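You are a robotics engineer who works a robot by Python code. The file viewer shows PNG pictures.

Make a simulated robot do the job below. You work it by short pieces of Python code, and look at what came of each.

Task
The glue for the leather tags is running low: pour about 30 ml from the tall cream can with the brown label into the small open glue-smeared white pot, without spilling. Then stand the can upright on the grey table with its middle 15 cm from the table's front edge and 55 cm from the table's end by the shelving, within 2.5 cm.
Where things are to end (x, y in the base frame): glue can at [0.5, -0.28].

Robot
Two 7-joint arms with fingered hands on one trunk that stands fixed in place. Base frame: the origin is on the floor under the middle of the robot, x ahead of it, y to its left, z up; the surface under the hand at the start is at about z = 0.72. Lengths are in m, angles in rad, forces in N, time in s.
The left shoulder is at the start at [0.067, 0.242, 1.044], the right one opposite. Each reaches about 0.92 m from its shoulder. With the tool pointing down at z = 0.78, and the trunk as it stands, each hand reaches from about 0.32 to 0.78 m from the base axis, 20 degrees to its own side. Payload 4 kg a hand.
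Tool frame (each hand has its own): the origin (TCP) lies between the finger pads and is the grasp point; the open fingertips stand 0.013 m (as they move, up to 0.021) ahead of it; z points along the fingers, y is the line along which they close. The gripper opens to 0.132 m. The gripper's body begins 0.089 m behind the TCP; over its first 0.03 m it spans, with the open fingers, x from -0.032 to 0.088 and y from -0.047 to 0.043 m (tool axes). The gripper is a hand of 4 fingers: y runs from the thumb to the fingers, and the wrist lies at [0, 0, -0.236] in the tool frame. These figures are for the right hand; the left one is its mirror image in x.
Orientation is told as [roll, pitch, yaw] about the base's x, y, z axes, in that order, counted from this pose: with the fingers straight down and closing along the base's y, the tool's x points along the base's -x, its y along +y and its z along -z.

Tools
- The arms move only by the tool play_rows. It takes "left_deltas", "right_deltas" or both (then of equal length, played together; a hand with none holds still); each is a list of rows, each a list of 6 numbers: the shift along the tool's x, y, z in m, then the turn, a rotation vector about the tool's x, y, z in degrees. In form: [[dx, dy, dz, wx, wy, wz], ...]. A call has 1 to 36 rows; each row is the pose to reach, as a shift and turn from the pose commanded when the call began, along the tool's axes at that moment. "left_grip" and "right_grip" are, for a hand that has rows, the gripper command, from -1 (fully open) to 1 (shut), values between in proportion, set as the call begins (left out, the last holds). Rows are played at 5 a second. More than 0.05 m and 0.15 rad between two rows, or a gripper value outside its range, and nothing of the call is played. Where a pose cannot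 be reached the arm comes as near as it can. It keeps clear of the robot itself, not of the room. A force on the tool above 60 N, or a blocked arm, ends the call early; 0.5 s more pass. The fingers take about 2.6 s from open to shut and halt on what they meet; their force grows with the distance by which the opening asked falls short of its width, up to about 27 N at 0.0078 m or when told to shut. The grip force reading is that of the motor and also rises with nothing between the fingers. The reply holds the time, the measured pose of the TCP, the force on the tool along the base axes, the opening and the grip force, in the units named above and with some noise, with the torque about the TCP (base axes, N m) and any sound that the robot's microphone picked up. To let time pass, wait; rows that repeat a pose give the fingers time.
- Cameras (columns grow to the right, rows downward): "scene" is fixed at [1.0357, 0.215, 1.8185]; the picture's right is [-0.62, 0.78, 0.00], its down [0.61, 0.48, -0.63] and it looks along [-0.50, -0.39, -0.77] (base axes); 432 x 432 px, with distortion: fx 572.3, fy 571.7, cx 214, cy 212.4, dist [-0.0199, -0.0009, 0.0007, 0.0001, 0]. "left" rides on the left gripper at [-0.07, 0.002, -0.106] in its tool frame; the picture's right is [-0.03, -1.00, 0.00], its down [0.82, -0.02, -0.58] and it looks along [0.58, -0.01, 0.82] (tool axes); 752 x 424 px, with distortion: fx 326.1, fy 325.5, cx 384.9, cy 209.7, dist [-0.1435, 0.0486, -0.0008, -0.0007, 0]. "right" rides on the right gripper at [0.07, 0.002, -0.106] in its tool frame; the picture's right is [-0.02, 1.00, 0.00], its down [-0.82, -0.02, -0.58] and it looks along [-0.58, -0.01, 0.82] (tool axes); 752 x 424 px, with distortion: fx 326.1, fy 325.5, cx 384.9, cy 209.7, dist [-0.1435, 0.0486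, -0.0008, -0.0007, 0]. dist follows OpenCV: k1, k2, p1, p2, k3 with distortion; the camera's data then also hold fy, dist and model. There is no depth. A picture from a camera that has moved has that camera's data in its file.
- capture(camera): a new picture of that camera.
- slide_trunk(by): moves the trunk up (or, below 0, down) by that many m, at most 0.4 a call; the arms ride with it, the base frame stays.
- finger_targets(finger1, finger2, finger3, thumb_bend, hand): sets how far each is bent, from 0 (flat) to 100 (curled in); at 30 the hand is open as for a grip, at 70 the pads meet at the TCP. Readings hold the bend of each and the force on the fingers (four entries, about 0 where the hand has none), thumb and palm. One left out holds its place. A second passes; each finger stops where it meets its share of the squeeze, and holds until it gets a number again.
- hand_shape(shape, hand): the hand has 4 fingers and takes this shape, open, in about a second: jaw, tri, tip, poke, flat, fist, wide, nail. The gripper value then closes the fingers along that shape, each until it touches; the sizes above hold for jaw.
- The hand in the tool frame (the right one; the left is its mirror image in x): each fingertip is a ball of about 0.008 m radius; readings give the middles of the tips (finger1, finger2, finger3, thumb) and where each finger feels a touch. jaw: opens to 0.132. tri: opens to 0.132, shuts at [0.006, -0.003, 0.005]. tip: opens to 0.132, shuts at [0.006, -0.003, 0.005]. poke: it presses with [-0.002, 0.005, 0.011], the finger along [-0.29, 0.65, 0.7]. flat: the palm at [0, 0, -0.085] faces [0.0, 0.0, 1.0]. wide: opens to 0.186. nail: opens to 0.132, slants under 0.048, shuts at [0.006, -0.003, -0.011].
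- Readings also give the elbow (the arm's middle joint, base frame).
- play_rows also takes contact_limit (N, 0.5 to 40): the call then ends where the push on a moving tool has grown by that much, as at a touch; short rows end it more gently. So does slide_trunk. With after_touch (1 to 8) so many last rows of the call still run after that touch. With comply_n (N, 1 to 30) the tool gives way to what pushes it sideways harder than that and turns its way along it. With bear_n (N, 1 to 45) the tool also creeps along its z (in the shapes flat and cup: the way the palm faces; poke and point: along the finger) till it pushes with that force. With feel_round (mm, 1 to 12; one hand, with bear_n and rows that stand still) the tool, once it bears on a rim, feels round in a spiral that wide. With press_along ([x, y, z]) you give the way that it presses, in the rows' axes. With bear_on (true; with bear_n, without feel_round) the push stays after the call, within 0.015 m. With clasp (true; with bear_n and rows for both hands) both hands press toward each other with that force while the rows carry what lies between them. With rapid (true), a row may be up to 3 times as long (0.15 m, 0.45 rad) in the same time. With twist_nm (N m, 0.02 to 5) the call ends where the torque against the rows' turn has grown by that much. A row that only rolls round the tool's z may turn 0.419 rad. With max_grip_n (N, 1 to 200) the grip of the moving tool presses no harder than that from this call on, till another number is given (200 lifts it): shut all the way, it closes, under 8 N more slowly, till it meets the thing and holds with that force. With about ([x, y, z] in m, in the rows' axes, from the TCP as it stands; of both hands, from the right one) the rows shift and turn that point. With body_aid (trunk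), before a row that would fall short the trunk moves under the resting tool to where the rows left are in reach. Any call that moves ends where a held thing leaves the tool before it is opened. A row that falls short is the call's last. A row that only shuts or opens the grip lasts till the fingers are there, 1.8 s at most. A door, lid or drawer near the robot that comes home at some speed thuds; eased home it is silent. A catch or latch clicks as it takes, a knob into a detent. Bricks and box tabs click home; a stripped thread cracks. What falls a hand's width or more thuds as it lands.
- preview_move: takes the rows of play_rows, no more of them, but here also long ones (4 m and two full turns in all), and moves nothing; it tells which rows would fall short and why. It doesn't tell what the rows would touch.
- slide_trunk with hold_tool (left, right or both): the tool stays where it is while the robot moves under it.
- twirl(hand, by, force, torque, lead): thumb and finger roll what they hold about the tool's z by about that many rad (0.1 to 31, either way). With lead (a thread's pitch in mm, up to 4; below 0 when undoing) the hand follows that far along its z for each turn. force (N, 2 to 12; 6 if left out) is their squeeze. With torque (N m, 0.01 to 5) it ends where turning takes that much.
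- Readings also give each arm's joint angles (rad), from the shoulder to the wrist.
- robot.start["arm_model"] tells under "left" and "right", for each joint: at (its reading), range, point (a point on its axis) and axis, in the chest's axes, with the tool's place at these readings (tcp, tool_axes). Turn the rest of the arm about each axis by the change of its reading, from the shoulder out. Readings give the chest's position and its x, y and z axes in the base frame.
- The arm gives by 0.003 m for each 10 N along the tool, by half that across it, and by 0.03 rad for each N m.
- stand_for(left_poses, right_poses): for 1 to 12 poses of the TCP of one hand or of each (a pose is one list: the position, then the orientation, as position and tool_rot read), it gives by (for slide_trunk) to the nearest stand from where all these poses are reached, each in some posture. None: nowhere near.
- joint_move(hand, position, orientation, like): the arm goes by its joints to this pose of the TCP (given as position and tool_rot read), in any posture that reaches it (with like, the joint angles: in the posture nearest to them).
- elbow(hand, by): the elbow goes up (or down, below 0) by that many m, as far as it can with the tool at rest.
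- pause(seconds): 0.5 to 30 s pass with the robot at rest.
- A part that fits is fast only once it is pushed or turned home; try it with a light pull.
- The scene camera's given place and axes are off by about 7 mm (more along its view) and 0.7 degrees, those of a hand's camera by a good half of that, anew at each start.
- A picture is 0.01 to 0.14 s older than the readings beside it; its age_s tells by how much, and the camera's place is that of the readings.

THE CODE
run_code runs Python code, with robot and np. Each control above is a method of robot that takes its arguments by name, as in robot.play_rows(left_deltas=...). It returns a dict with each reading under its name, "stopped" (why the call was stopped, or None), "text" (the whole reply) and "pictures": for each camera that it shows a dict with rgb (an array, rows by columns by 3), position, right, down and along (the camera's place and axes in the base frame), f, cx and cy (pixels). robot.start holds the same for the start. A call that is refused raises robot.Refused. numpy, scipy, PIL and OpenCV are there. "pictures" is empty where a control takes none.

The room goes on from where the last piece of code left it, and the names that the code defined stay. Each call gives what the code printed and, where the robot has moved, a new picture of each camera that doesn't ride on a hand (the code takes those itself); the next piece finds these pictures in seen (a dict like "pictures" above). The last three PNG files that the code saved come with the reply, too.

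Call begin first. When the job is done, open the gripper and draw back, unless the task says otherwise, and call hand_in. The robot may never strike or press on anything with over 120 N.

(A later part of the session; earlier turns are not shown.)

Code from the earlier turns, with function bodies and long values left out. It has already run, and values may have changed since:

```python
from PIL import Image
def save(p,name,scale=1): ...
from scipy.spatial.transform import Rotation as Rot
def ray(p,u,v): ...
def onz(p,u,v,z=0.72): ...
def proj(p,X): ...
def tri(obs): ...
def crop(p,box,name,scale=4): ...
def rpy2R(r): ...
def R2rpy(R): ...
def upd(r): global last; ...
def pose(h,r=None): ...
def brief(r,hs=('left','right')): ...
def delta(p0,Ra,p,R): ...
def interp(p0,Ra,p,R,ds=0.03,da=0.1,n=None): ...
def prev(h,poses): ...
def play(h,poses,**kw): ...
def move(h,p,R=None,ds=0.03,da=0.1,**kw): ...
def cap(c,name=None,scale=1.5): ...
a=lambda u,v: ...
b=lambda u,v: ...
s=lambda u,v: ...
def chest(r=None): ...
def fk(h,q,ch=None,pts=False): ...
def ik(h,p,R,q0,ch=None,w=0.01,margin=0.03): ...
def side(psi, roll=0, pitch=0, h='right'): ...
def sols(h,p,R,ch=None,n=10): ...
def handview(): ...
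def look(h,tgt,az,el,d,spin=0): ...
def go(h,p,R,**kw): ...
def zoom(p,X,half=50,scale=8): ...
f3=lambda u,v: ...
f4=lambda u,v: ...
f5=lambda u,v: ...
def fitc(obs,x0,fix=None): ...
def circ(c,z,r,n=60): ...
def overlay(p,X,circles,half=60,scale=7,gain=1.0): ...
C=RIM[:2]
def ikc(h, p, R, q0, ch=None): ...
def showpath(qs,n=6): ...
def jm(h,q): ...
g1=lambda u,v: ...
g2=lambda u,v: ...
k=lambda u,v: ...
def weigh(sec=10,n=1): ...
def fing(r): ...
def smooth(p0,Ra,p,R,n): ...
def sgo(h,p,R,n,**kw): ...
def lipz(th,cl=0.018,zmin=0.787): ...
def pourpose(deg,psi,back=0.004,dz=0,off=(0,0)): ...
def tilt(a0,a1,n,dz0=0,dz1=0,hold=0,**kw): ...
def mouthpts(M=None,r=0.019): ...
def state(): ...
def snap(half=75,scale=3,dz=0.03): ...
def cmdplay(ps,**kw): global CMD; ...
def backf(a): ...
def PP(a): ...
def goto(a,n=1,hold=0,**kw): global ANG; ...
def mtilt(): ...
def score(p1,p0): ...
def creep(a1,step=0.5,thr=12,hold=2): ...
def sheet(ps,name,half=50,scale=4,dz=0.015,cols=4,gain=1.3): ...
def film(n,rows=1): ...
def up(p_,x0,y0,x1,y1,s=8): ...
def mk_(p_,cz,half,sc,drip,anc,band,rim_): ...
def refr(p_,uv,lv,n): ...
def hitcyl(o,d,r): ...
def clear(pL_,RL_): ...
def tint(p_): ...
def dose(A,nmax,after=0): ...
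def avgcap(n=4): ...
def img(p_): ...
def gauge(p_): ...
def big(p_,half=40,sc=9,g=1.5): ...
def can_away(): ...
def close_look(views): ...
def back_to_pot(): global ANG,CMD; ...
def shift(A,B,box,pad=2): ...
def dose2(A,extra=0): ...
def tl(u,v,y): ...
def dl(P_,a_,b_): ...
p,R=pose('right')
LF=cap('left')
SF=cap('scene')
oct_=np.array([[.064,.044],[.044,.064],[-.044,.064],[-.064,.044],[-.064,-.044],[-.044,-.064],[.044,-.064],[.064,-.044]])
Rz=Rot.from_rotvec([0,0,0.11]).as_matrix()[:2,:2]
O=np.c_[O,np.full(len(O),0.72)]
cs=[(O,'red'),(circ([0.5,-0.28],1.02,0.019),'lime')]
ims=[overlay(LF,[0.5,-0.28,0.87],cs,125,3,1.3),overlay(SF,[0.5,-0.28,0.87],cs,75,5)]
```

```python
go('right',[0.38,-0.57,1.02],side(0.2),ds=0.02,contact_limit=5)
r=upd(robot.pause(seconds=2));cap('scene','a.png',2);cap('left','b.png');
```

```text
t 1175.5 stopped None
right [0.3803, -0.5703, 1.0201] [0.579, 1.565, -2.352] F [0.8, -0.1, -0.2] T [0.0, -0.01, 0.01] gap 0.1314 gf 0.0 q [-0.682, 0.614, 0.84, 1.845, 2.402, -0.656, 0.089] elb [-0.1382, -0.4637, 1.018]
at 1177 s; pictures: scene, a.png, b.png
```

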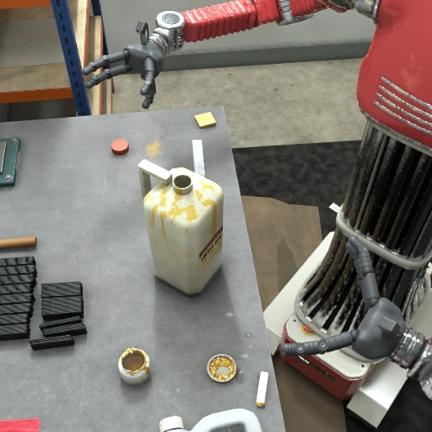

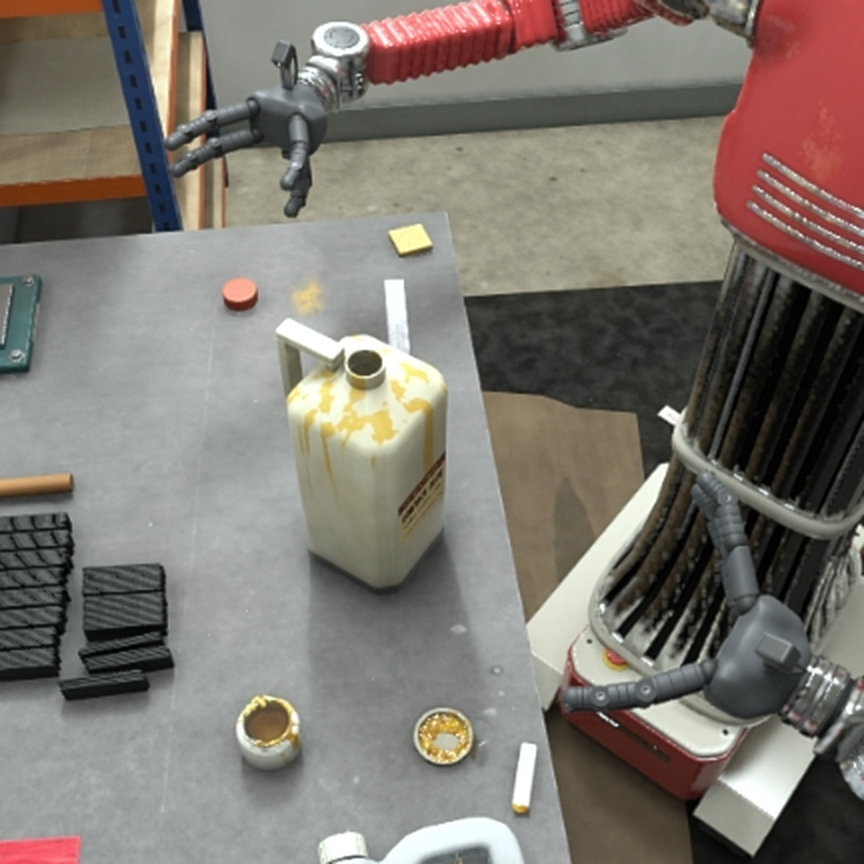

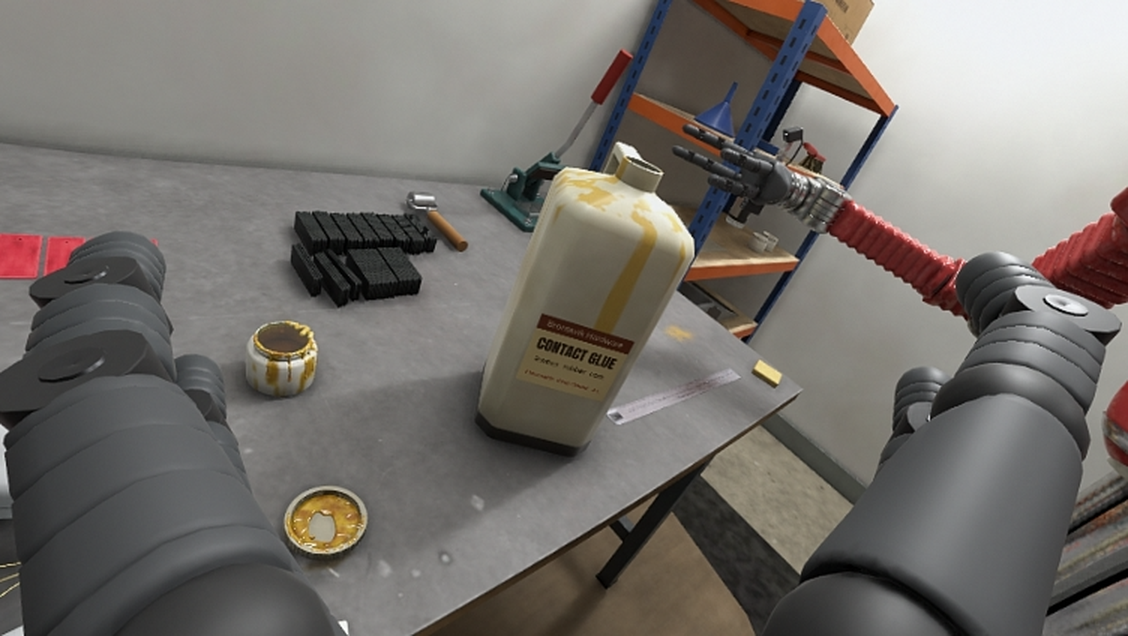

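Request:
hand_in()

```text
Handed in.
```

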